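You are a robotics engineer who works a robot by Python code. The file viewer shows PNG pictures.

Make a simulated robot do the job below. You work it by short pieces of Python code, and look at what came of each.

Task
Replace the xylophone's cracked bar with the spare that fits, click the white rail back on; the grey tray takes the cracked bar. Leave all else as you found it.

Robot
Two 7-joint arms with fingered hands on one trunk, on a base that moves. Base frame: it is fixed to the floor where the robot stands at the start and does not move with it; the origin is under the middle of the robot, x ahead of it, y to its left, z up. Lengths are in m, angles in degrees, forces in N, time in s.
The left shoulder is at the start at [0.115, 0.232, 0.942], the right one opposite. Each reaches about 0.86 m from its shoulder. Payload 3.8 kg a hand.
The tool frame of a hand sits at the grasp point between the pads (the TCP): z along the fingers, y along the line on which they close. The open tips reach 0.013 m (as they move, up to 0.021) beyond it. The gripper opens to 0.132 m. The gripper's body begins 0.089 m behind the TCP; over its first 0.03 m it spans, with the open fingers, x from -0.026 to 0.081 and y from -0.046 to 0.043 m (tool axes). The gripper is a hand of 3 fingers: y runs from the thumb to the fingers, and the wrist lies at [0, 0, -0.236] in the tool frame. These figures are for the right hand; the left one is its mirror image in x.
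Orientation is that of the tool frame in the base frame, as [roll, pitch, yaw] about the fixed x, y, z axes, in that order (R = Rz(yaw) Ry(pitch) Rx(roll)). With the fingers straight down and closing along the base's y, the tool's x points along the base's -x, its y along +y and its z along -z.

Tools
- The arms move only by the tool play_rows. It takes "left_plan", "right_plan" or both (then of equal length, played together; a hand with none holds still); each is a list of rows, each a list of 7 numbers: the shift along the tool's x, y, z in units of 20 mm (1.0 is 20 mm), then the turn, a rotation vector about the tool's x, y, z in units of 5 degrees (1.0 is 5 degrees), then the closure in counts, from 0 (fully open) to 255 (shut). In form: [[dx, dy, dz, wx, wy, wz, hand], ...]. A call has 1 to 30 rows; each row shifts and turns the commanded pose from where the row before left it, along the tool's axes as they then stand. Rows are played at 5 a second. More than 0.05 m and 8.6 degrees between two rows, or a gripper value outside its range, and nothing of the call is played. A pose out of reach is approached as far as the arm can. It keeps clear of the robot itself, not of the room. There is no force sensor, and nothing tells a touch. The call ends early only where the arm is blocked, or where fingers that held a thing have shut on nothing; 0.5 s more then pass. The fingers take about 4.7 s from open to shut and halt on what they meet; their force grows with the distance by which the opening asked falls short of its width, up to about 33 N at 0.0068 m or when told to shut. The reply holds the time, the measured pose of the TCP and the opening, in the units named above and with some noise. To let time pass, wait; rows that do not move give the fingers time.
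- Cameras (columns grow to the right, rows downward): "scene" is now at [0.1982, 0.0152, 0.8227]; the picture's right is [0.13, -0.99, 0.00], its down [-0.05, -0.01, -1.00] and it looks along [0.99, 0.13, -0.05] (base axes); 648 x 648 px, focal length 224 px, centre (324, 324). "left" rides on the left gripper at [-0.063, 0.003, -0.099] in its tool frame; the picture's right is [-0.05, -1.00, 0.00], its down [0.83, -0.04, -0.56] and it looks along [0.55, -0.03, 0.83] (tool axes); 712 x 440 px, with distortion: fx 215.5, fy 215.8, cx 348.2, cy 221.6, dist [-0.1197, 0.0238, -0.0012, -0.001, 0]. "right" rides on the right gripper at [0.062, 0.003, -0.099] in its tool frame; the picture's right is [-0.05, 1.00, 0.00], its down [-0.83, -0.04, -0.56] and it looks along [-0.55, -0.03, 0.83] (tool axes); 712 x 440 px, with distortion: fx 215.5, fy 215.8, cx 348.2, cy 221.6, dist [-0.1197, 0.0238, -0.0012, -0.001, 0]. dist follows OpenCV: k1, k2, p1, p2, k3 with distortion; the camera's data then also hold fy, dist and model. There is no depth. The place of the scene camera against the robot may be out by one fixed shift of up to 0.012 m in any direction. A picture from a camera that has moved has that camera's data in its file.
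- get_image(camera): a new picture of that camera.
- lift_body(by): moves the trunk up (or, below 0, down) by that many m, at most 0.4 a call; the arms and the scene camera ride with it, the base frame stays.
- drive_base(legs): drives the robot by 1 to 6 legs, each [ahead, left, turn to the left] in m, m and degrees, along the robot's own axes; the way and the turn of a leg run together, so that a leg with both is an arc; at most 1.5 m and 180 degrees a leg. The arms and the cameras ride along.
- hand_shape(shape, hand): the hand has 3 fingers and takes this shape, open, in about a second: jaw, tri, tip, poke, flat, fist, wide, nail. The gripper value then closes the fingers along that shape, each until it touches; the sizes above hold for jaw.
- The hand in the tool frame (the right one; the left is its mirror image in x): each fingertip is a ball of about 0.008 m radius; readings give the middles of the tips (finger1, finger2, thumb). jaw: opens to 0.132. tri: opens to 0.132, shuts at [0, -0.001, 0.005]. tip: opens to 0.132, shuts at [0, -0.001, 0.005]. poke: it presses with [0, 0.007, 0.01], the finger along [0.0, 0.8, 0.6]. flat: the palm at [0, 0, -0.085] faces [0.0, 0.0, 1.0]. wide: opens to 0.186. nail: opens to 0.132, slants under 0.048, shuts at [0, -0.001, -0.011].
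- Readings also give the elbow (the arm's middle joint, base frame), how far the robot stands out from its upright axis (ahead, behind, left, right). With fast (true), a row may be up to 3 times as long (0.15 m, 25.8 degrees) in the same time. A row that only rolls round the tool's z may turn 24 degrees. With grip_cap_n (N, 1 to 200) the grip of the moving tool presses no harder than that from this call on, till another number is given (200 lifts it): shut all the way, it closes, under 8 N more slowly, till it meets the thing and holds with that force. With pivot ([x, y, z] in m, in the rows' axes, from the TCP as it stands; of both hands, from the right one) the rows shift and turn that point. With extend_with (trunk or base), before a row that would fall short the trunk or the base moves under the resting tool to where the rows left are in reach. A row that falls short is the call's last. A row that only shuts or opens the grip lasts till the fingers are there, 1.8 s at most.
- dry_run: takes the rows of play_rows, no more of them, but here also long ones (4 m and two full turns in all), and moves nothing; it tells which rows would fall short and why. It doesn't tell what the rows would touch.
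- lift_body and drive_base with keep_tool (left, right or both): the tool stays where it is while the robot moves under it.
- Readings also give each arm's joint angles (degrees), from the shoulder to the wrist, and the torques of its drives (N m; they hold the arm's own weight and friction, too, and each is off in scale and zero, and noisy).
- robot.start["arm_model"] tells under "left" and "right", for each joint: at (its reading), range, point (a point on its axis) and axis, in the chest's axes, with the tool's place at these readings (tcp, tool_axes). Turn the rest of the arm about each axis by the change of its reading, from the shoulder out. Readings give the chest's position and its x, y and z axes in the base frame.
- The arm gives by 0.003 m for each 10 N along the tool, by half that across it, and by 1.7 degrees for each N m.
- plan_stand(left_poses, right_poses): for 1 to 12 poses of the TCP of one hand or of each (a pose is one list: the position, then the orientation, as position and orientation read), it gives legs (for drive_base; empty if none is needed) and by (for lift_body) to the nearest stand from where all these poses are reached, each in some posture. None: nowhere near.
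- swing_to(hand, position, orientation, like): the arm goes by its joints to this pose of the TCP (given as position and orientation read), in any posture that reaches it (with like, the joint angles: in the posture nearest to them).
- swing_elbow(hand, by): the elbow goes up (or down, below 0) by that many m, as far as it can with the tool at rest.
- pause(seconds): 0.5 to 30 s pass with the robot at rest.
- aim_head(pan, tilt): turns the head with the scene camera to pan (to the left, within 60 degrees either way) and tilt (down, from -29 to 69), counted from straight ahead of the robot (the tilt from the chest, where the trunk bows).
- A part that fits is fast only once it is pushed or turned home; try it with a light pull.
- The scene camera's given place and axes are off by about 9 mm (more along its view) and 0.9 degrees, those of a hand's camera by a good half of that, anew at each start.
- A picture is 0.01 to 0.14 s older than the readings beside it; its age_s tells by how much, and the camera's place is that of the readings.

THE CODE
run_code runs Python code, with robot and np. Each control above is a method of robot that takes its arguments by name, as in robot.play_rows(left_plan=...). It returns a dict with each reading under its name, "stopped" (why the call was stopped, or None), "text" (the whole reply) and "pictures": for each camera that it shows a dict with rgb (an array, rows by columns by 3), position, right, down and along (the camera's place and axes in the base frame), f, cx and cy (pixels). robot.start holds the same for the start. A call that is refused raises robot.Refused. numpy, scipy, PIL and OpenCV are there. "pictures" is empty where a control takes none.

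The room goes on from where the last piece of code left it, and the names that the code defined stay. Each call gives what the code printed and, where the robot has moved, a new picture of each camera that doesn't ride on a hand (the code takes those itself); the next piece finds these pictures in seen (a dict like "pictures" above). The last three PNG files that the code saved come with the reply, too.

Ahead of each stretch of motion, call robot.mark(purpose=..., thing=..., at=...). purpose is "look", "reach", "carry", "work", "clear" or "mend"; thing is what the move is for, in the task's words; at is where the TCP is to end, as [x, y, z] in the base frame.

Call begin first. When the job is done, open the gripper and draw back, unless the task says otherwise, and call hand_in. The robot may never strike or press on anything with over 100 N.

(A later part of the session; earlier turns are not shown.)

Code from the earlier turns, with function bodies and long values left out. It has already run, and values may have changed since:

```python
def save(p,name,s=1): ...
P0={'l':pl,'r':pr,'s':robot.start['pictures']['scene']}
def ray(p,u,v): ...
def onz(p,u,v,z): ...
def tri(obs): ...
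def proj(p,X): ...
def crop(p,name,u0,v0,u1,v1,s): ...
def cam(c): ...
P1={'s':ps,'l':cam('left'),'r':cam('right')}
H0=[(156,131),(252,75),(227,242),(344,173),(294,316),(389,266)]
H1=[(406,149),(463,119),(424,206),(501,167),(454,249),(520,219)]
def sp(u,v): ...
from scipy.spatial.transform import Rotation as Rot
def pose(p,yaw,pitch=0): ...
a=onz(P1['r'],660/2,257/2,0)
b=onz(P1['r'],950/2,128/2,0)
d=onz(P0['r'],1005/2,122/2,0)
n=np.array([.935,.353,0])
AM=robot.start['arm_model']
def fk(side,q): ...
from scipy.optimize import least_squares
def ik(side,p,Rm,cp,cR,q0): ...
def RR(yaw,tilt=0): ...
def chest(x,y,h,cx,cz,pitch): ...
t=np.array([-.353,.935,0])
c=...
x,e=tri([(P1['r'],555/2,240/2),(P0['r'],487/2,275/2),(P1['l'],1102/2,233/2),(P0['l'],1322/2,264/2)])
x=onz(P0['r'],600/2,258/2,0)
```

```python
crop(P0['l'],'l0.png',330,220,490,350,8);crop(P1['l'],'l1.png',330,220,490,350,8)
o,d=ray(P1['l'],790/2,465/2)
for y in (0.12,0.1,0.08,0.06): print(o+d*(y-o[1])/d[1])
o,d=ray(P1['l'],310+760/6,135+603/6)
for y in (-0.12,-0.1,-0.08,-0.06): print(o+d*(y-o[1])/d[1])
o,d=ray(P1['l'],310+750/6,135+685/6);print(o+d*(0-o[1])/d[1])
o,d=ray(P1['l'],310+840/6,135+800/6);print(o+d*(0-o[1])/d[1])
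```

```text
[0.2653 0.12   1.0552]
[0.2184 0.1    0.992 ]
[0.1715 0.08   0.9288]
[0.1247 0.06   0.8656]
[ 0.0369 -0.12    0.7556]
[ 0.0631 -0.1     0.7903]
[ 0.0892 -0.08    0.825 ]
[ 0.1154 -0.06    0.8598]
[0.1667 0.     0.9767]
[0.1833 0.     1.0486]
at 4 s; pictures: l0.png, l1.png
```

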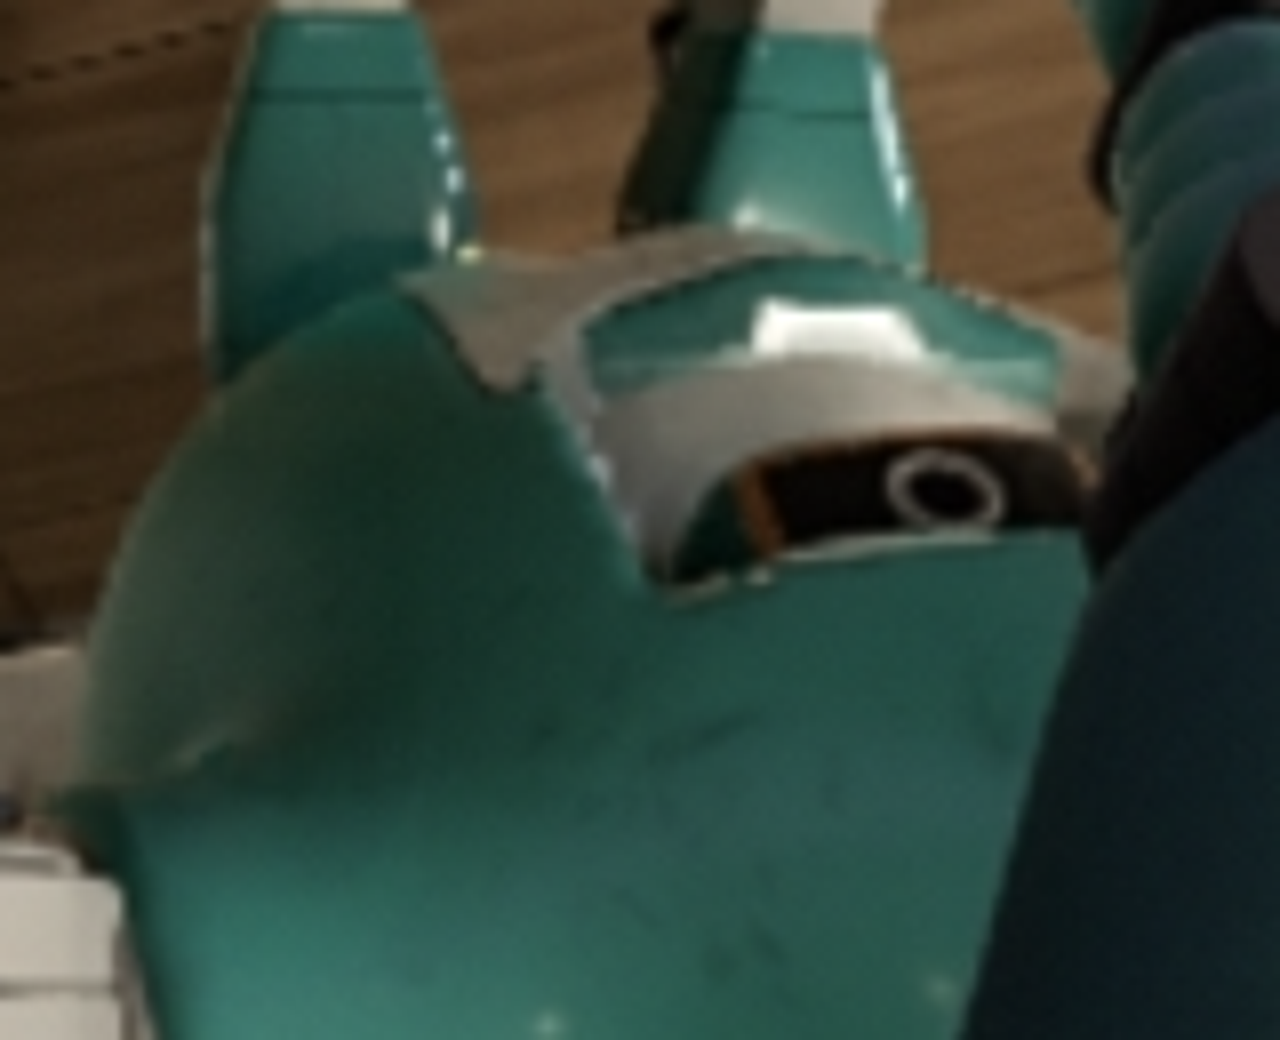

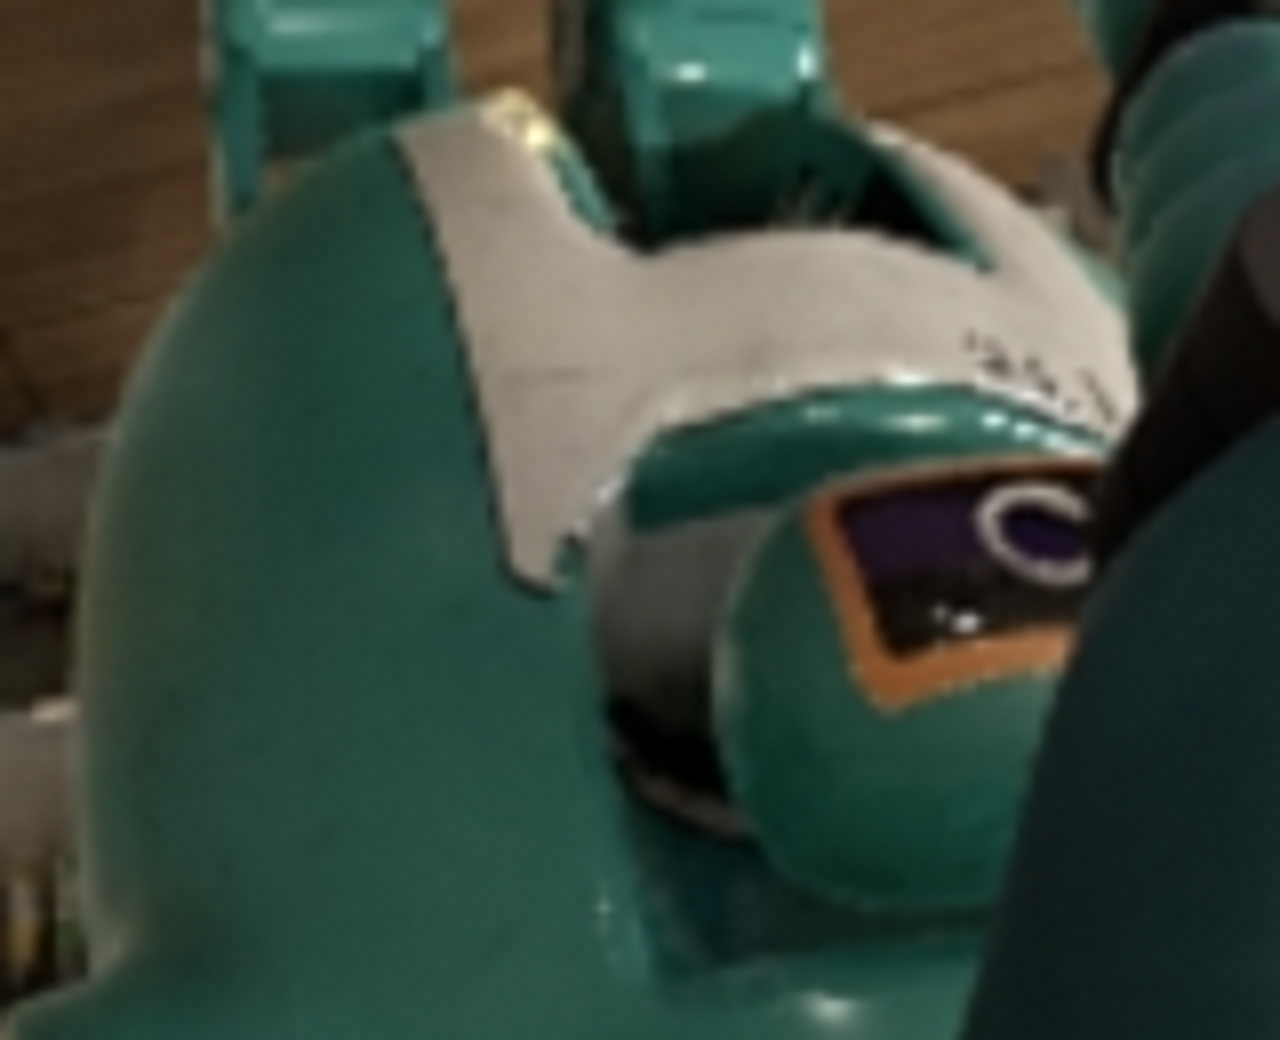

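```python
th=np.radians(20.7);tg=(n*0.222+t*(-0.25))[:2]
V=np.array([[np.sin(th),-(1-np.cos(th))],[1-np.cos(th),np.sin(th)]])/th
leg=np.linalg.solve(V,tg);print(tg,leg)
robot.mark(purpose='reach',thing='white rail',at=[0.84,0.045,0.84])
r=robot.drive_base(legs=[[float(leg[0]),float(leg[1]),20.7]]);print(r['text'])
ST=r
P2={'s':cam('scene'),'l':cam('left'),'r':cam('right')}
save(P2['l'],'l.png',2);save(P2['r'],'r.png',2)
```

```text
[ 0.2958 -0.1554] [ 0.2645 -0.2071]
time: 10.2
left_position: [0.5359, 0.1719, 1.2193]
left_orientation: [-179.9, -0.2, -165.0]
left_grip_width: 0.132
left_shape: jaw
left_fingertips: [[-0.012, 0.0742, 0.0045], [0.012, 0.0742, 0.005], [-0.0005, -0.075, 0.0044]]
left_joint angles: [108.0, 66.7, -54.7, 99.4, -63.7, 115.2, -24.1]
left_joint torques: [13.3, 3.09, 5.18, -1.7, -0.06, 0.03, 0.03]
left_elbow: [0.3481, 0.3601, 1.3185]
right_position: [0.6449, -0.1729, 1.2807]
right_orientation: [179.9, 0.0, -164.9]
right_grip_width: 0.1315
right_shape: jaw
right_fingertips: [[0.0117, 0.0736, 0.0052], [-0.0125, 0.0736, 0.0046], [0.0005, -0.0747, 0.0034]]
right_joint angles: [124.1, 60.0, -68.1, 84.5, 120.7, -115.3, -28.9]
right_joint torques: [13.1, 2.06, 6.35, -3.11, -0.15, 0.05, 0.16]
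right_elbow: [0.5569, -0.4218, 1.3747]
trunk travel left (down, up): [-0.477, 0.005]
robot x, y, heading: [0.2069, -0.1227, 15.0]
stands out: [0.479, 0.28, 0.501, 0.448]
chest position: [0.1956, -0.1265, 1.1794]
chest axes: [[0.9557, 0.2564, -0.1446], [-0.2591, 0.9659, 0.0], [0.1397, 0.0375, 0.9895]]
head pan, tilt: [7.6, 3.1]
stopped in leg 1: the robot was blocked (the scanner: something stands in the base's way); the commanded pose is now the measured one
at 10 s; pictures: scene, l.png, r.png
```

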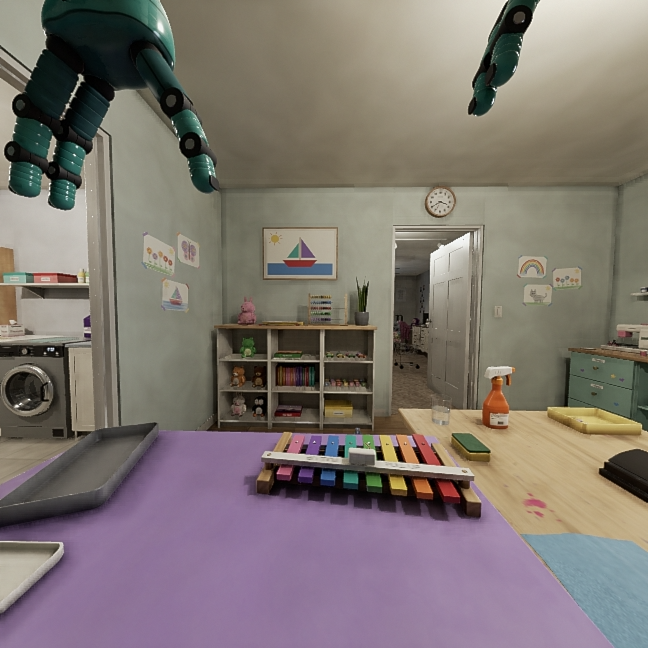

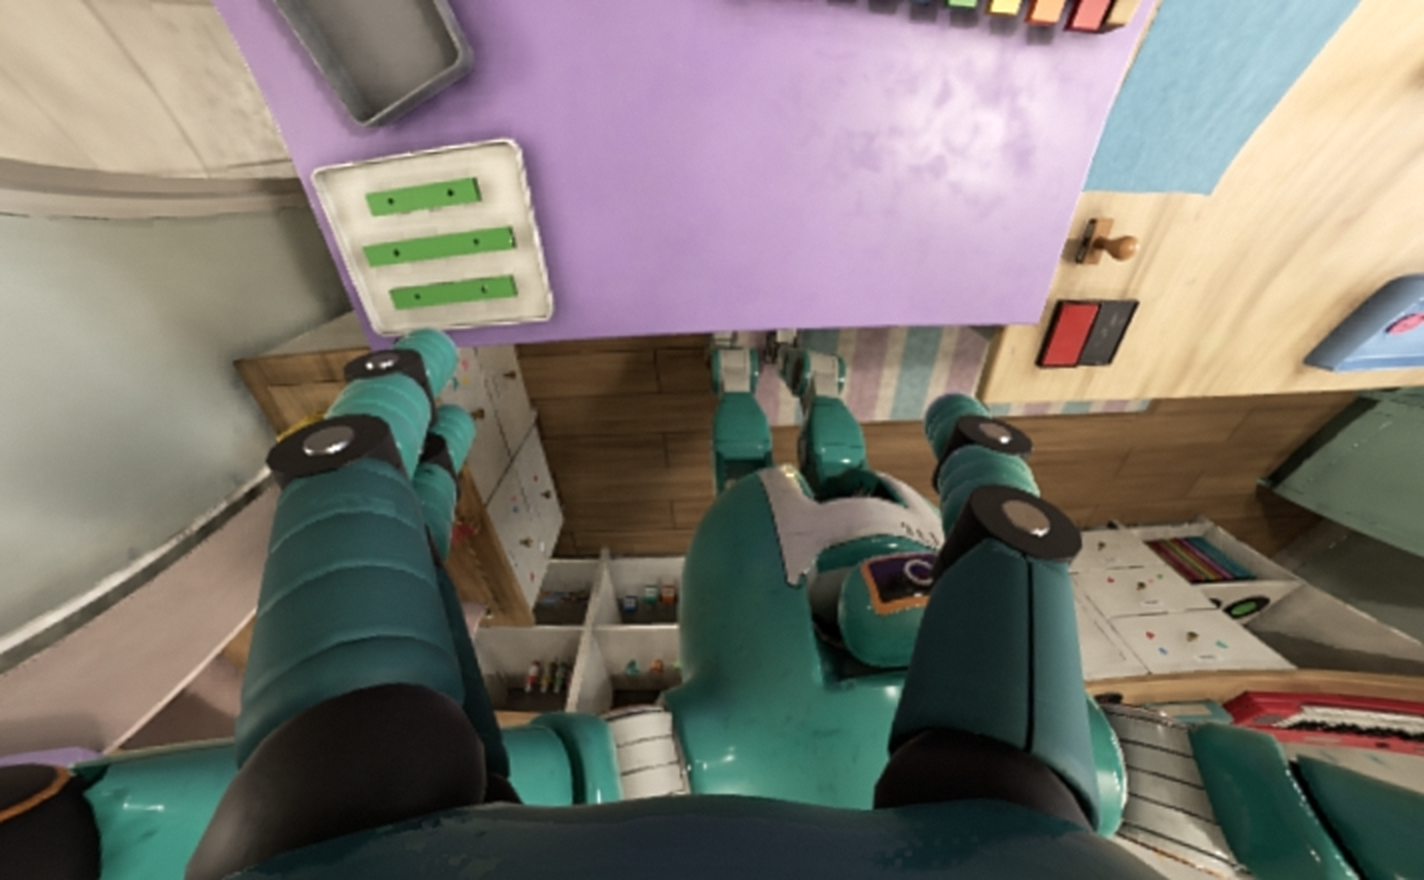

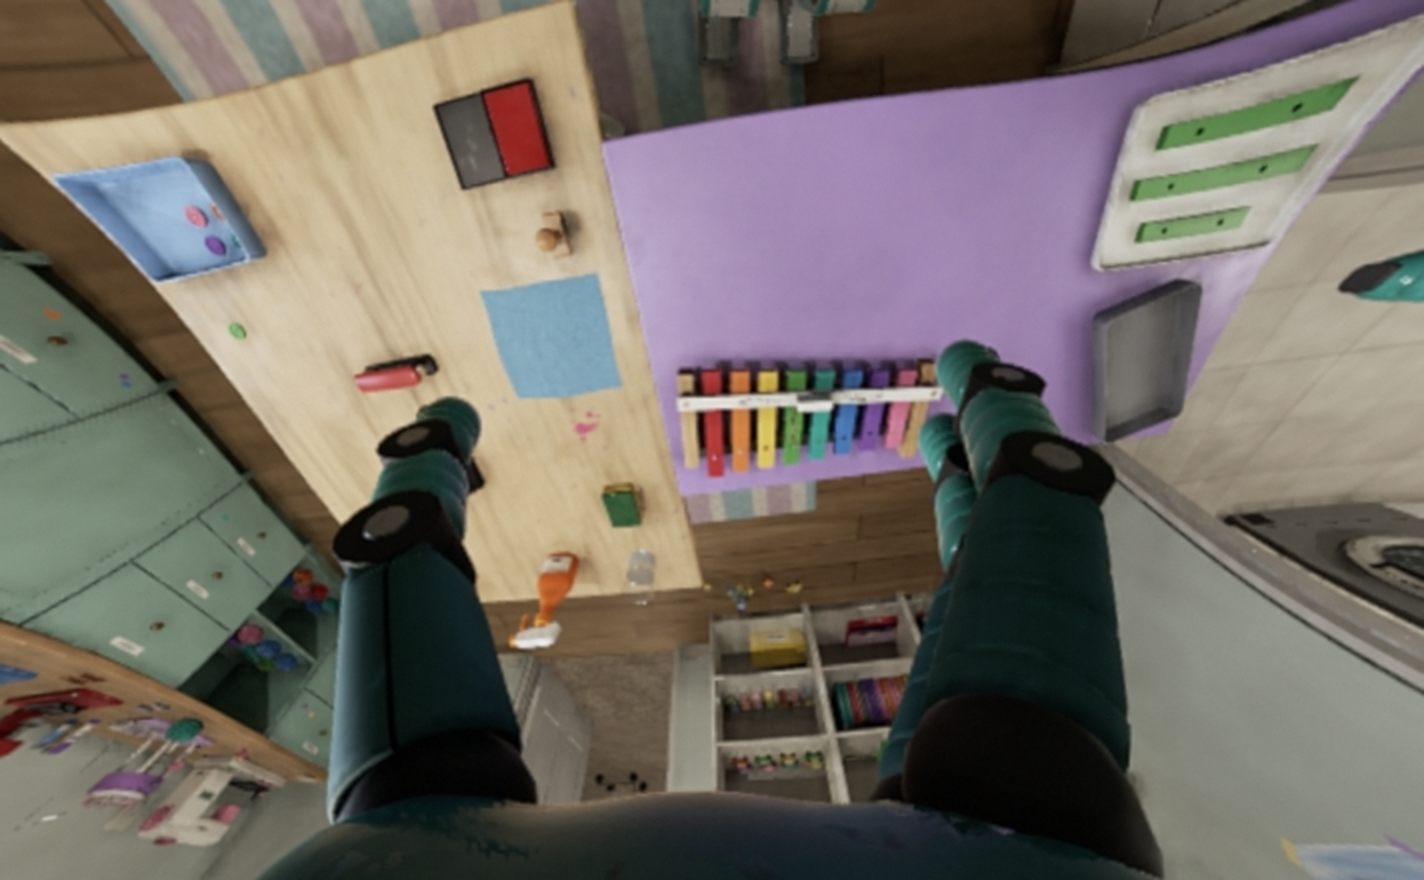

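```python
def camN(c,N=6):
    L=[cam(c) for _ in range(N)];p=dict(L[0])
    p['rgb']=np.mean([np.asarray(q['rgb'],float) for q in L],0)
    for k in ('position','right','down','along'): p[k]=np.mean([q[k] for q in L],0)
    p['sd']=np.std([q['position'] for q in L],0);p['cam']=c
    return p
P2={'s':camN('scene'),'l':camN('left'),'r':camN('right')}
print(P2['s']['sd'],P2['r']['sd'])
crop(P2['s'],'s.png',245,415,495,530,6)
crop(P2['r'],'r.png',330,170,480,250,10)
```

```text
[0. 0. 0.] [0. 0. 0.]
at 10 s; pictures: s.png, r.png
```

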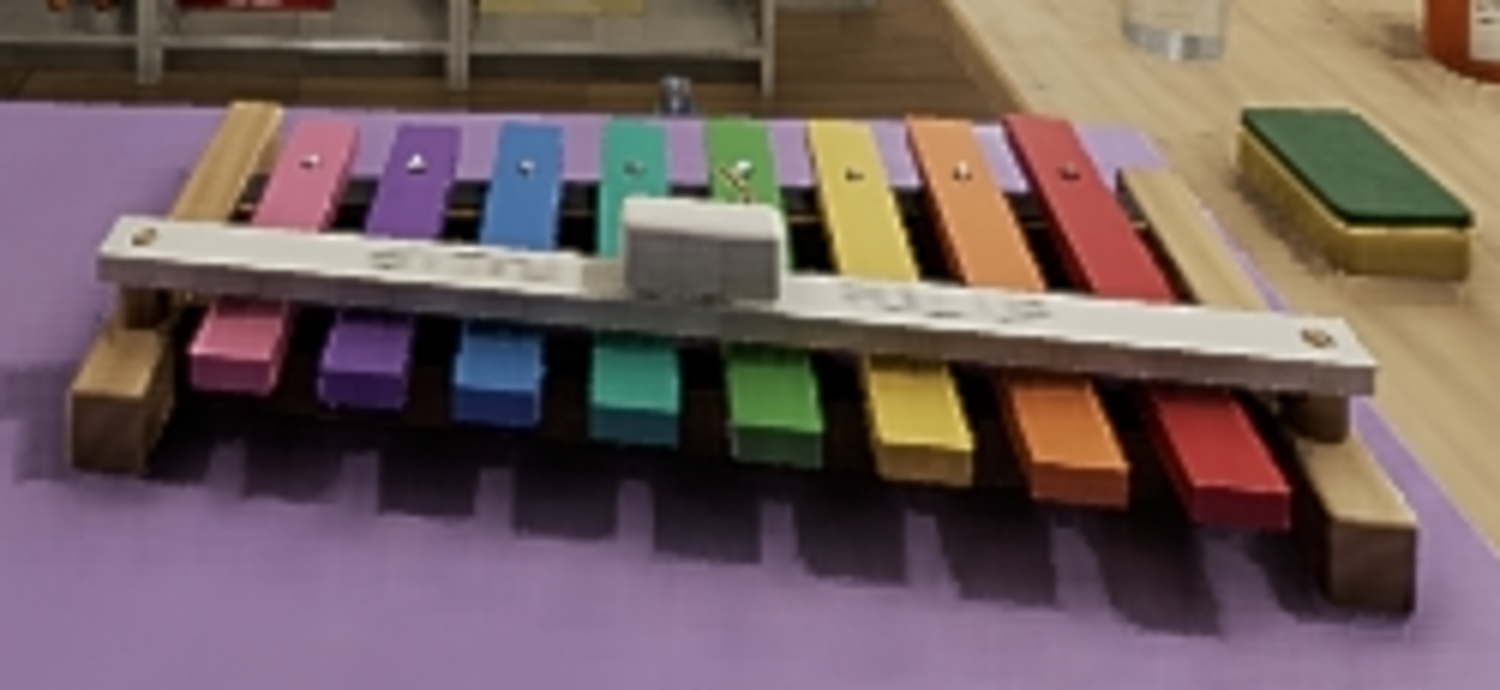

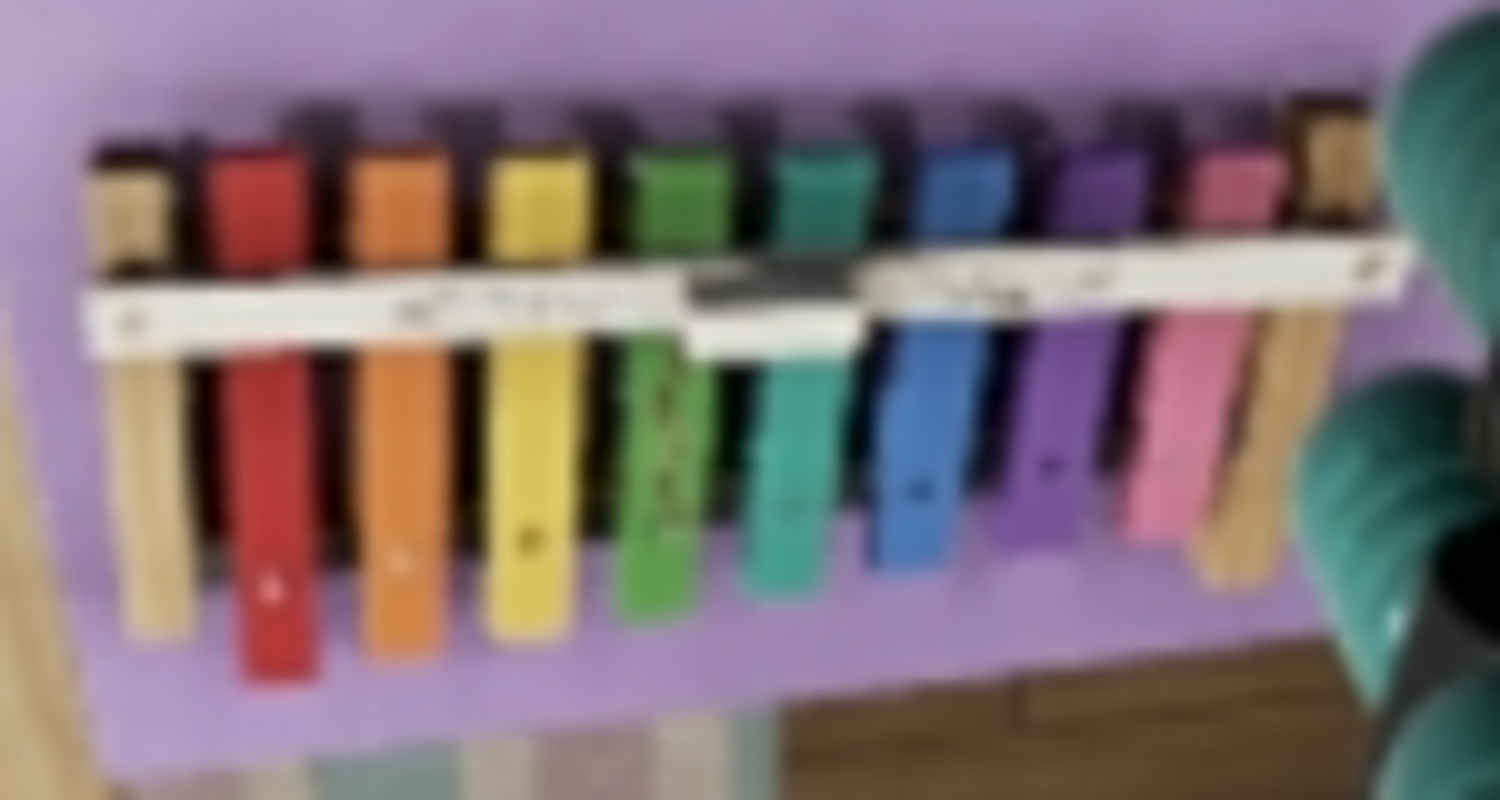

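```python
PIC={}
for i,P in enumerate((P0,P1,P2)):
    for k,c in (('s','scene'),('l','left'),('r','right')):
        P[k]['cam']=c;PIC[k+str(i)]=P[k]
def dark(p,u,v,r=3):
    g=np.asarray(p['rgb'],float)[...,1]
    for _ in range(3):
        i0,j0=int(v)-r-1,int(u)-r-1;w=g[i0:i0+2*r+3,j0:j0+2*r+3]
        yy,xx=np.mgrid[i0:i0+2*r+3,j0:j0+2*r+3]+.5
        m=(xx-u)**2+(yy-v)**2<=(r+.5)**2
        bg=np.percentile(w[m],70);ww=np.clip(bg-w-0.2*(bg-w[m].min()),0,None)*m
        u,v=(ww*xx).sum()/ww.sum(),(ww*yy).sum()/ww.sum()
    return u,v
OBS=[]
def add(name,pic,u,v,sd=0.5): OBS.append((name,pic,float(u),float(v),sd))
HH={'l0':H0,'l1':H1,'l2':[(390,201),(450,193),(396,253),(476,241),(417,296),(484,289)],
'r2':[(1220,223),(1164,231),(1262,169),(1171,186),(1298,107),(1200,131)],'r1':[(1176,265),(1122,283),(1197,219),(1115,250),(1200,177),(1123,207)]}
for k,L in HH.items():
    for i,(u,v) in enumerate(L):
        add('h%d'%i,k,*dark(PIC[k],u/2,v/2,5 if k=='l0' else 2),0.3)
add('h1','s1',*dark(PIC['s1'],52,530,4));add('h3','s1',*dark(PIC['s1'],28,565,5))
s2=lambda U,V:(245+U/6,415+V/6);r2=lambda U,V:(330+U/10,170+V/10);r1=lambda U,V:(345+U/10,215+V/10);r0=lambda U,V:(345+U/10,270+V/10);s0=lambda U,V:(260+U/8,295+V/8)
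F={'s2':s2,'r2':r2,'r1':r1,'r0':r0,'s0':s0,'s1':sp}
D={'dowL':{'s2':(145,237),'r2':(1368,267),'s1':(163,318)},
'dowR':{'s2':(1317,337),'r2':(132,322),'s1':(1200,258),'r0':(210,580),'r1':(175,475)},
'pinR':{'s2':(1070,172),'r2':(272,590),'s1':(985,183),'r0':(432,688),'r1':(345,613)},
'pinO':{'s2':(962,172),'r2':(402,560),'s1':(895,195),'r0':(565,655),'r1':(445,585)},
'pinY':{'s2':(853,173),'r2':(531,541),'s1':(800,205),'r0':(705,620),'r1':(552,546)},
'pinG':{'s2':(743,168),'r1':(662,514)},
'pinT':{'s2':(635,167),'r2':(793,505),'s1':(601,227),'r1':(772,478)},
'pinB':{'s2':(525,164),'r2':(918,488),'s1':(500,235),'r1':(882,445)},
'pinV':{'s2':(416,163),'r2':(1050,465),'s1':(392,248)},
'pinP':{'s2':(311,160),'r2':(1178,463),'s1':(279,256),'r1':(1107,372)},
'gNL':{'s2':(733,428),'r2':(732,155),'s1':(748,386),'r0':(862,318)},
'gNR':{'s2':(823,433),'r2':(632,157),'s1':(826,383),'r0':(752,342)},
'gFL':{'s2':(706,120),'r2':(692,618),'s1':(654,178),'r0':(900,645),'r1':(705,572)},
'gFR':{'s2':(769,121),'r2':(614,623),'s1':(714,176),'r0':(820,660),'r1':(640,587)},
'footL':{'s2':(72,470),'s1':(118,533),'s0':(106,310)},
'footL2':{'s2':(147,473),'s1':(193,531),'s0':(180,310)},
'footR':{'s2':(1414,611),'s1':(1278,450),'s0':(1237,308),'r0':(127,350)},
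'topR':{'s2':(1417,526),'s1':(1278,373),'s0':(1237,233),'r0':(127,430),'r2':(87,170)},
'topL':{'s2':(70,392),'s1':(118,457),'s0':(106,232)},
'hNL':{'s2':(622,228),'s1':(636,236),'s0':(615,84),'r2':(862,303),'r0':(1045,488)},
'hNR':{'s2':(783,238),'s1':(775,230),'s0':(748,85),'r2':(686,308),'r0':(838,533)},
'railNR':{'s2':(1376,368),'s1':(1245,266),'s0':(1207,155),'r2':(84,290)},
'railNL':{'s2':(99,252),'s1':(121,338),'s0':(106,147)},
}
for k,d in D.items():
    for pic,(U,V) in d.items(): add(k,pic,*F[pic](U,V),0.7)
for pic,u,v in [('s0',565,354),('s1',571,549),('r0',283,221.5),('r1',305,175),('r2',301.5,71.5),('l1',590.5,41),('l2',518,162)]: add('tabFR',pic,u,v,1.5)
for pic,u,v in [('s0',376,196),('s1',375,217),('s2',440,202)]: add('clock',pic,u,v,1)
CAL={'scene':np.zeros(6),'left':np.zeros(6),'right':np.zeros(6)};PD={}
def corr(p,c=None,d=None):
    c=CAL[p['cam']] if c is None else c
    if d is not None: c=c+d
    M=np.stack([p['right'],p['down'],p['along']],1);U,_,Vt=np.linalg.svd(M);M=U@Vt
    q=dict(p);q['position']=np.asarray(p['position'])+M@c[:3];M=M@Rot.from_rotvec(c[3:]).as_matrix()
    q['right'],q['down'],q['along']=M.T;return q
PT={}
def BA(extra=None,show=True):
    names=sorted({o[0] for o in OBS if sum(q[0]==o[0] for q in OBS)>1});pics=sorted({o[1] for o in OBS});cs=list(CAL)
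    X0=[PT[k] if k in PT else tri([(corr(PIC[o[1]]),o[2],o[3]) for o in OBS if o[0]==k])[0] for k in names]
    G={p:[o for o in OBS if o[1]==p and o[0] in names] for p in pics}
    GI={p:([names.index(o[0]) for o in g],np.array([o[2:4] for o in g]),np.array([o[4] for o in g])[:,None]) for p,g in G.items() if g}
    pr=np.r_[[.006]*3,[.009]*3,[.003]*3,[.005]*3,[.003]*3,[.005]*3];pp=np.tile(np.r_[[.0004]*3,[.001]*3],len(pics));k0=18+6*len(pics)
    def f(x,det=False):
        X=x[k0:].reshape(-1,3);R=[];Dd={}
        for i,p in enumerate(pics):
            if p not in GI: continue
            j=cs.index(PIC[p]['cam']);q=corr(PIC[p],x[6*j:6*j+6],x[18+6*i:24+6*i]);ii,uv,sd=GI[p]
            e=(proj(q,X[ii])-uv)/sd;R.append(e.ravel());Dd[p]=e*sd
        if det: return Dd
        if extra: R.append(extra({c:x[6*j:6*j+6] for j,c in enumerate(cs)},dict(zip(names,X))))
        return np.concatenate(R+[x[:18]/pr,x[18:k0]/pp])
    s=least_squares(f,np.r_[np.concatenate([CAL[c] for c in cs]),np.zeros(6*len(pics)),np.ravel(X0)],loss='soft_l1',f_scale=2,x_scale=0.001,max_nfev=40)
    C=np.sqrt(np.diag(np.linalg.pinv(s.jac.T@s.jac)))
    for j,c in enumerate(cs):
        CAL[c]=s.x[6*j:6*j+6];print(c,CAL[c],C[6*j:6*j+6])
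    for i,p in enumerate(pics): PD[p]=s.x[18+6*i:24+6*i]
    for i,k in enumerate(names):
        PT[k]=s.x[k0+3*i:k0+3*i+3]
        if show: print(k,PT[k],C[k0+3*i:k0+3*i+3])
    for p,e in f(s.x,True).items():
        print(p,round(float(np.sqrt((e**2).mean())),2),[(o[0],np.round(x,1)) for o,x in zip(G[p],e) if np.abs(x).max()>2.5*o[4]],end='; ')
BA()
```

```text
scene [ 0.0081 -0.008   0.0037  0.0074  0.005  -0.0065] [0.0032 0.0028 0.0022 0.0035 0.0041 0.0032]
left [-0.0014  0.003   0.0042  0.0042  0.0001 -0.002 ] [0.002  0.0023 0.0024 0.0027 0.0026 0.0032]
right [-0.0011  0.0009  0.0009  0.0011 -0.0093 -0.0038] [0.0023 0.0024 0.0024 0.003  0.0032 0.0027]
clock [ 3.224  -0.2697  2.3486] [0.1994 0.0207 0.0905]
dowL [0.7852 0.2061 0.8315] [0.0032 0.0029 0.0036]
dowR [ 0.8833 -0.1444  0.8301] [0.0038 0.0026 0.0036]
footL [0.75   0.2079 0.7785] [0.0032 0.0027 0.0033]
footL2 [0.7584 0.1864 0.7775] [0.0032 0.0027 0.0033]
footR [ 0.8556 -0.1648  0.7765] [0.0041 0.0027 0.0036]
gFL [0.958  0.0563 0.8169] [0.0044 0.0029 0.0039]
gFR [0.9648 0.0324 0.8173] [0.0044 0.0028 0.0039]
gNL [0.801  0.0145 0.8142] [0.0033 0.0025 0.0035]
gNR [ 0.8096 -0.0106  0.8133] [0.0035 0.0025 0.0036]
h0 [0.465  0.5152 0.792 ] [0.002  0.0022 0.0031]
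h1 [0.4923 0.4453 0.7928] [0.002 0.002 0.003]
h2 [0.4079 0.5089 0.7923] [0.002  0.0023 0.0031]
h3 [0.4469 0.4114 0.792 ] [0.0019 0.002  0.003 ]
h4 [0.3592 0.4829 0.7914] [0.002  0.0023 0.0032]
h5 [0.3931 0.3973 0.7927] [0.0019 0.0021 0.0031]
hNL [0.8203 0.0526 0.8527] [0.0029 0.0025 0.0031]
hNR [0.8339 0.0056 0.8526] [0.003  0.0025 0.0031]
pinB [0.8947 0.1115 0.8182] [0.004  0.0029 0.0039]
pinG [0.9253 0.0352 0.818 ] [0.0104 0.0036 0.0074]
pinO [ 0.9574 -0.0419  0.8165] [0.0044 0.0027 0.0039]
pinP [0.8682 0.1902 0.8163] [0.0038 0.003  0.0039]
pinR [ 0.9766 -0.0795  0.8149] [0.0046 0.0028 0.004 ]
pinT [0.9095 0.0735 0.8177] [0.0041 0.0028 0.004 ]
pinV [0.8772 0.1493 0.8188] [0.004  0.003  0.0039]
pinY [ 0.9408 -0.0035  0.8165] [0.0042 0.0027 0.0038]
railNL [0.7748 0.2166 0.8298] [0.0034 0.0028 0.0033]
railNR [ 0.8763 -0.1585  0.8301] [0.0034 0.0027 0.0033]
tabFR [ 0.5809 -0.3098  0.7727] [0.003  0.0029 0.0034]
topL [0.7496 0.2079 0.8035] [0.0032 0.0027 0.0033]
topR [ 0.8522 -0.1639  0.8036] [0.0033 0.0026 0.0033]
l0 0.08 []; l1 0.46 []; l2 0.23 []; r0 0.38 []; r1 0.29 []; r2 0.21 []; s0 0.18 []; s1 0.22 []; s2 0.22 [];
at 10 s; pictures: none, as the robot has not moved
```

```python
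def pz(p,R): return list(map(float,p))+list(map(float,Rot.from_matrix(R).as_euler('xyz',degrees=True)))
G=[.883,.023,.812];Hd=[.834,.031,.845];TR=[.66,.585,.79];SPp=[.376,.44,.79]
def ask(nm,L=None,R=None):
    kw={}
    if L: kw['left_poses']=L
    if R: kw['right_poses']=R
    r=robot.plan_stand(**kw);print(nm,r['text'].replace('\n',' '))
ask('L green',[pz(G,RR(15.4))])
ask('R green',None,[pz(G,RR(15.4))])
ask('R handle',None,[pz(Hd,RR(105.4))])
ask('L handle',[pz(Hd,RR(105.4))])
ask('L green R handle',[pz(G,RR(15.4))],[pz(Hd,RR(105.4))])
ask('R green L handle',[pz(Hd,RR(105.4))],[pz(G,RR(15.4))])
ask('L all',[pz(G,RR(15.4)),pz(Hd,RR(105.4)),pz(TR,RR(40)),pz(SPp,RR(111.6))])
for k,L in {'l0':[(250,318),(273,347),(431,224),(446,257)],'l1':[(425,251),(436,269),(547,198),(555,215)]}.items():
    Q=[onz(corr(PIC[k]),u/2,v/2,.792) for u,v in L];print(Q,np.linalg.norm(Q[0]-Q[2]),np.linalg.norm(Q[1]-Q[3]),np.linalg.norm(Q[0]-Q[1]),np.linalg.norm(Q[2]-Q[3]))
crop(P2['s'],'s.png',0,0,240,230,5)
```

```text
L green legs: [[0.0, -0.15, 0.0], [0.0, 0.0, -30.0]] by: -0.1
R green legs: [[0.0, -0.15, 0.0], [0.0, 0.0, 60.0]] by: -0.1
R handle legs: [[-0.075, 0.0, 0.0], [0.0, 0.0, 60.0]] by: -0.1
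L handle legs: [[0.0, -0.15, 0.0], [0.0, 0.0, -15.0]] by: -0.2
L green R handle legs: None by: None
R green L handle legs: [[1.125, 0.075, 0.0], [0.0, 0.0, 15.0]] by: 0.0
L all legs: [[-0.075, 0.15, 0.0], [0.0, 0.0, -60.0]] by: -0.2
[array([0.3578, 0.5192, 0.792 ]), array([0.3359, 0.5113, 0.792 ]), array([0.4184, 0.3625, 0.792 ]), array([0.3989, 0.3571, 0.792 ])] 0.16805832099218615 0.16657554544351671 0.02329328880051107 0.020299749178702253
[array([0.3584, 0.5191, 0.792 ]), array([0.3374, 0.5101, 0.792 ]), array([0.4164, 0.3644, 0.792 ]), array([0.399, 0.357, 0.792])] 0.16518821400797212 0.1649885437246099 0.022772761925632053 0.018894636727771634
at 10 s; pictures: scene, s.png
```

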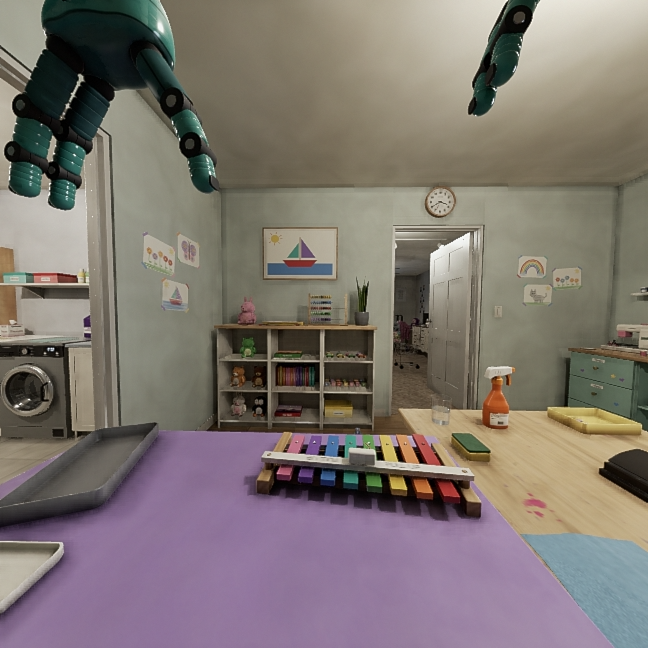

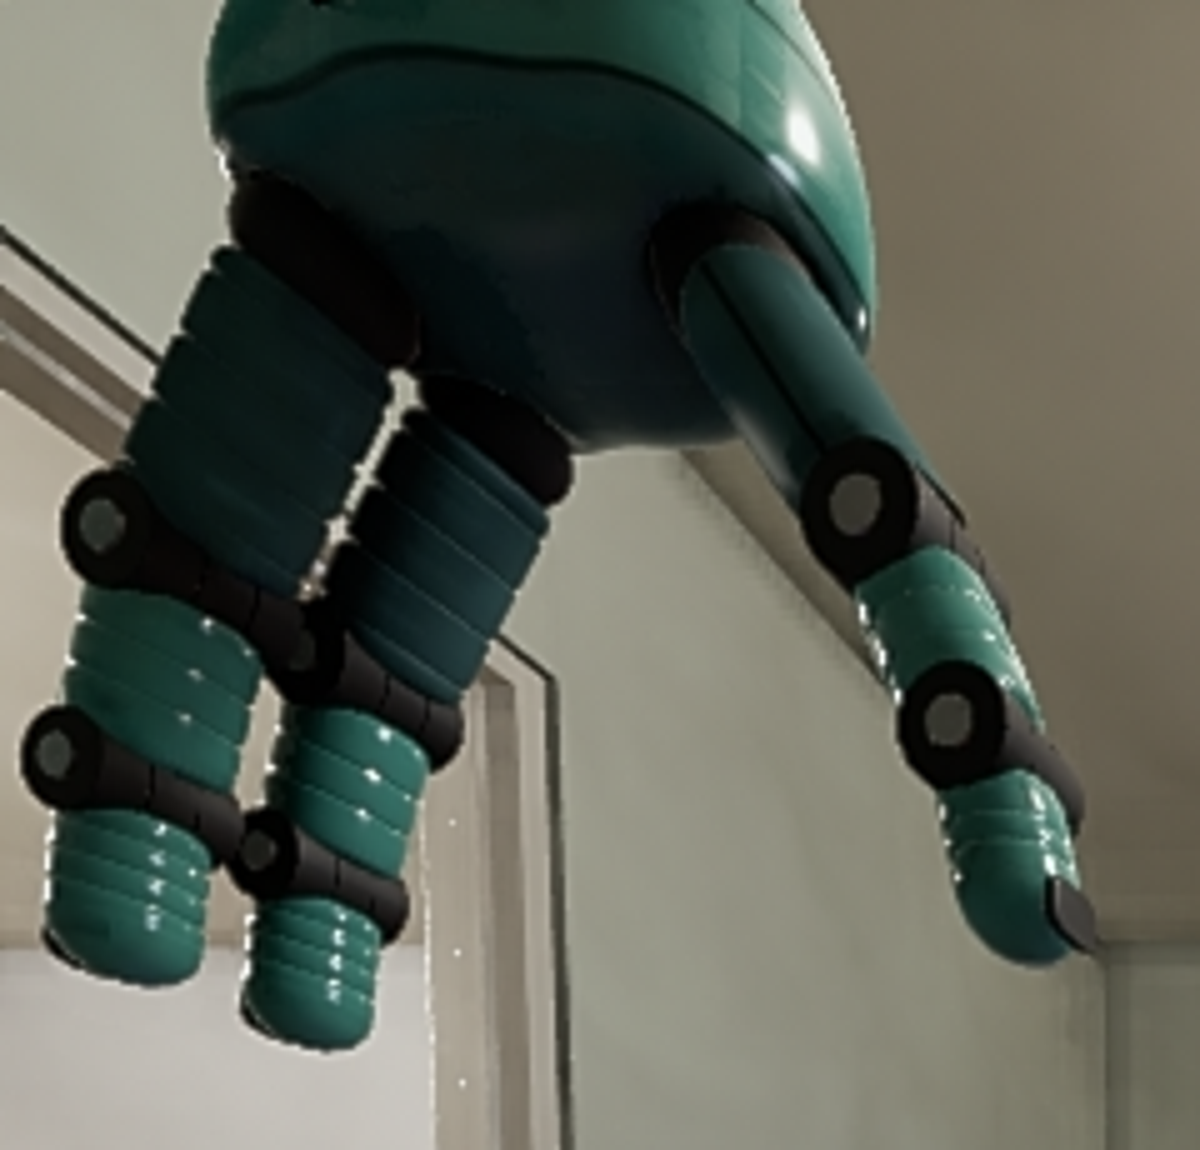

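```python
robot.mark(purpose='reach',thing='white rail',at=[0.834,0.031,0.845])
ST=robot.lift_body(by=-0.19);print(ST['text'])
from scipy.spatial.transform import Slerp
from scipy.interpolate import PchipInterpolator
def cur(side,r=None):
    r=ST if r is None else r
    return np.array(r[side+'_position'],float),Rot.from_euler('xyz',r[side+'_orientation'],degrees=True).as_matrix()
def rows(start,wps,g,N=None,step=0.025,ast=6.0):
    Ps=np.array([start[0]]+[w[0] for w in wps],float);Rs=Rot.from_matrix([start[1]]+[w[1] for w in wps])
    L=[max(np.linalg.norm(Ps[i+1]-Ps[i])/step,np.degrees((Rs[i].inv()*Rs[i+1]).magnitude())/ast,1e-3) for i in range(len(wps))]
    S=np.r_[0,np.cumsum(L)]
    if N is None: N=int(np.ceil(S[-1]))+(2 if S[-1]>2 else 0)
    w=np.ones(N)
    if N>4: w[[0,-1]]=.35;w[[1,-2]]=.7
    s=np.clip(np.cumsum(w)/w.sum()*S[-1],0,S[-1]);P=PchipInterpolator(S,Ps)(s);Q=Slerp(S,Rs)(s).as_matrix()
    out=[];p,R=start
    for i in range(N):
        gi=g(i,N) if callable(g) else g
        out.append([float(x) for x in np.r_[R.T@(P[i]-p)/.02,np.degrees(Rot.from_matrix(R.T@Q[i]).as_rotvec())/5,gi]]);p,R=P[i],Q[i]
    return out
def brief(r,sides=('left','right')):
    print('t',r['time'],'stopped',r['stopped'],'chest',r['chest position'])
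    for s in sides: print(s,r[s+'_position'],r[s+'_orientation'],r[s+'_grip_width'],r[s+'_fingertips'],'\n  q',r[s+'_joint angles'],'tau',r[s+'_joint torques'],'elbow',r[s+'_elbow'])
def play(L=None,R=None,**kw):
    global ST
    if L is not None: kw['left_plan']=L
    if R is not None: kw['right_plan']=R
    ST=robot.play_rows(**kw);brief(ST,[s for s,x in (('left',L),('right',R)) if x is not None]);return ST
RP=rows(cur('right'),[([.834,.031,.90],RR(-74.4))],172,N=19)
LP=rows(cur('left'),[([.79,.25,.97],RR(30))],150,N=19)
print(robot.dry_run(left_plan=LP,right_plan=RP)['text'])
print(robot.dry_run(right_plan=rows(cur('right'),[([.834,.031,.90],RR(-74.4)),([.834,.031,.84],RR(-74.4))],172))['text'])
```

```text
time: 13.0
left_position: [0.5355, 0.1709, 1.0315]
left_orientation: [-179.8, -0.2, -165.0]
left_grip_width: 0.132
left_shape: jaw
left_fingertips: [[-0.012, 0.0742, 0.0045], [0.012, 0.0742, 0.005], [-0.0005, -0.075, 0.0044]]
left_joint angles: [139.0, 78.5, -56.5, 112.2, -53.5, 115.1, -13.1]
left_joint torques: [10.02, 0.7, 4.26, -2.53, -0.17, -0.07, -0.03]
left_elbow: [0.3905, 0.3908, 1.1266]
right_position: [0.6448, -0.1724, 1.0927]
right_orientation: [180.0, -0.1, -165.0]
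right_grip_width: 0.1315
right_shape: jaw
right_fingertips: [[0.0117, 0.0736, 0.0052], [-0.0125, 0.0736, 0.0046], [0.0005, -0.0747, 0.0034]]
right_joint angles: [157.3, 70.7, -72.9, 97.9, 129.6, -115.3, -17.5]
right_joint torques: [10.56, 0.22, 5.11, -3.46, -0.15, 0.16, 0.11]
right_elbow: [0.6109, -0.4336, 1.1844]
trunk travel left (down, up): [-0.287, 0.195]
robot x, y, heading: [0.2069, -0.1228, 15.0]
stands out: [0.479, 0.292, 0.519, 0.473]
chest position: [0.2628, -0.1082, 0.99]
chest axes: [[0.8075, 0.2166, -0.5486], [-0.2591, 0.9659, 0.0], [0.5299, 0.1421, 0.8361]]
head pan, tilt: [7.6, 3.1]
every row is in reach
left fingertips at the last pose, as now bent (base frame): [[0.763, 0.32, 0.964], [0.742, 0.308, 0.964], [0.827, 0.185, 0.965]]
right fingertips at the last pose, as now bent (base frame): [[0.902, 0.063, 0.894], [0.909, 0.04, 0.894], [0.762, 0.011, 0.895]]
every row is in reach
right fingertips at the last pose, as now bent (base frame): [[0.903, 0.063, 0.835], [0.909, 0.04, 0.835], [0.763, 0.011, 0.836]]
at 13 s; pictures: scene
```

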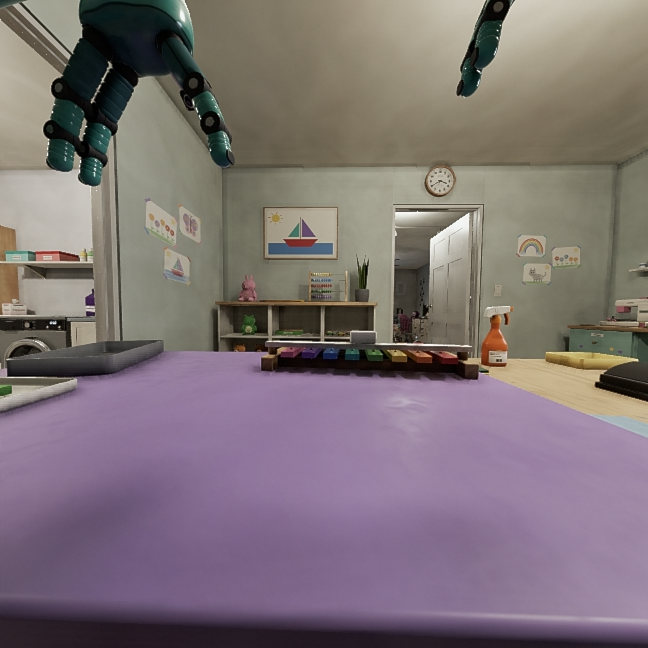

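```python
LOG={}
def snap(tag,cams='slr',N=3):
    for k in cams: PIC[k+tag]=camN({'s':'scene','l':'left','r':'right'}[k],N)
    LOG[tag]={k:v for k,v in ST.items() if k!='pictures'}
snap('3')
RP=rows(cur('right'),[([.80,.005,.96],RR(-62)),([.834,.031,.895],RR(-74.4))],178,N=20)
LP=rows(cur('left'),[([.743,.314,.93],RR(42.4))],203,N=20)
robot.mark(purpose='reach',thing='white rail',at=[0.834,0.031,0.845])
play(LP,RP)
snap('4');save(PIC['l4'],'l.png',2);save(PIC['r4'],'r.png',2);crop(PIC['s4'],'s.png',245,270,495,390,6)
```

```text
t 17.5 stopped None chest [0.2628, -0.108, 0.9905]
left [0.7419, 0.3145, 0.9293] [-179.9, 0.2, -137.5] 0.0282 [[-0.0124, 0.021, 0.0048], [0.0117, 0.0213, 0.0048], [-0.0005, -0.0218, 0.0041]] 
  q [133.3, 66.9, -80.4, 65.8, -77.5, 102.7, -32.9] tau [15.6, 2.81, 5.32, -0.74, -0.12, -0.05, 0.06] elbow [0.4515, 0.358, 1.0932]
right [0.8335, 0.0306, 0.8955] [179.6, 0.2, 105.7] 0.0397 [[0.0123, 0.028, 0.0048], [-0.0118, 0.0287, 0.0047], [-0.0001, -0.0297, 0.0046]] 
  q [141.1, 29.9, -93.2, 44.5, 112.9, -93.9, 43.1] tau [18.99, 5.55, 5.29, -2.23, -0.16, 0.14, 0.17] elbow [0.6562, -0.2107, 1.0987]
at 17 s; pictures: scene, l.png, r.png, s.png
```

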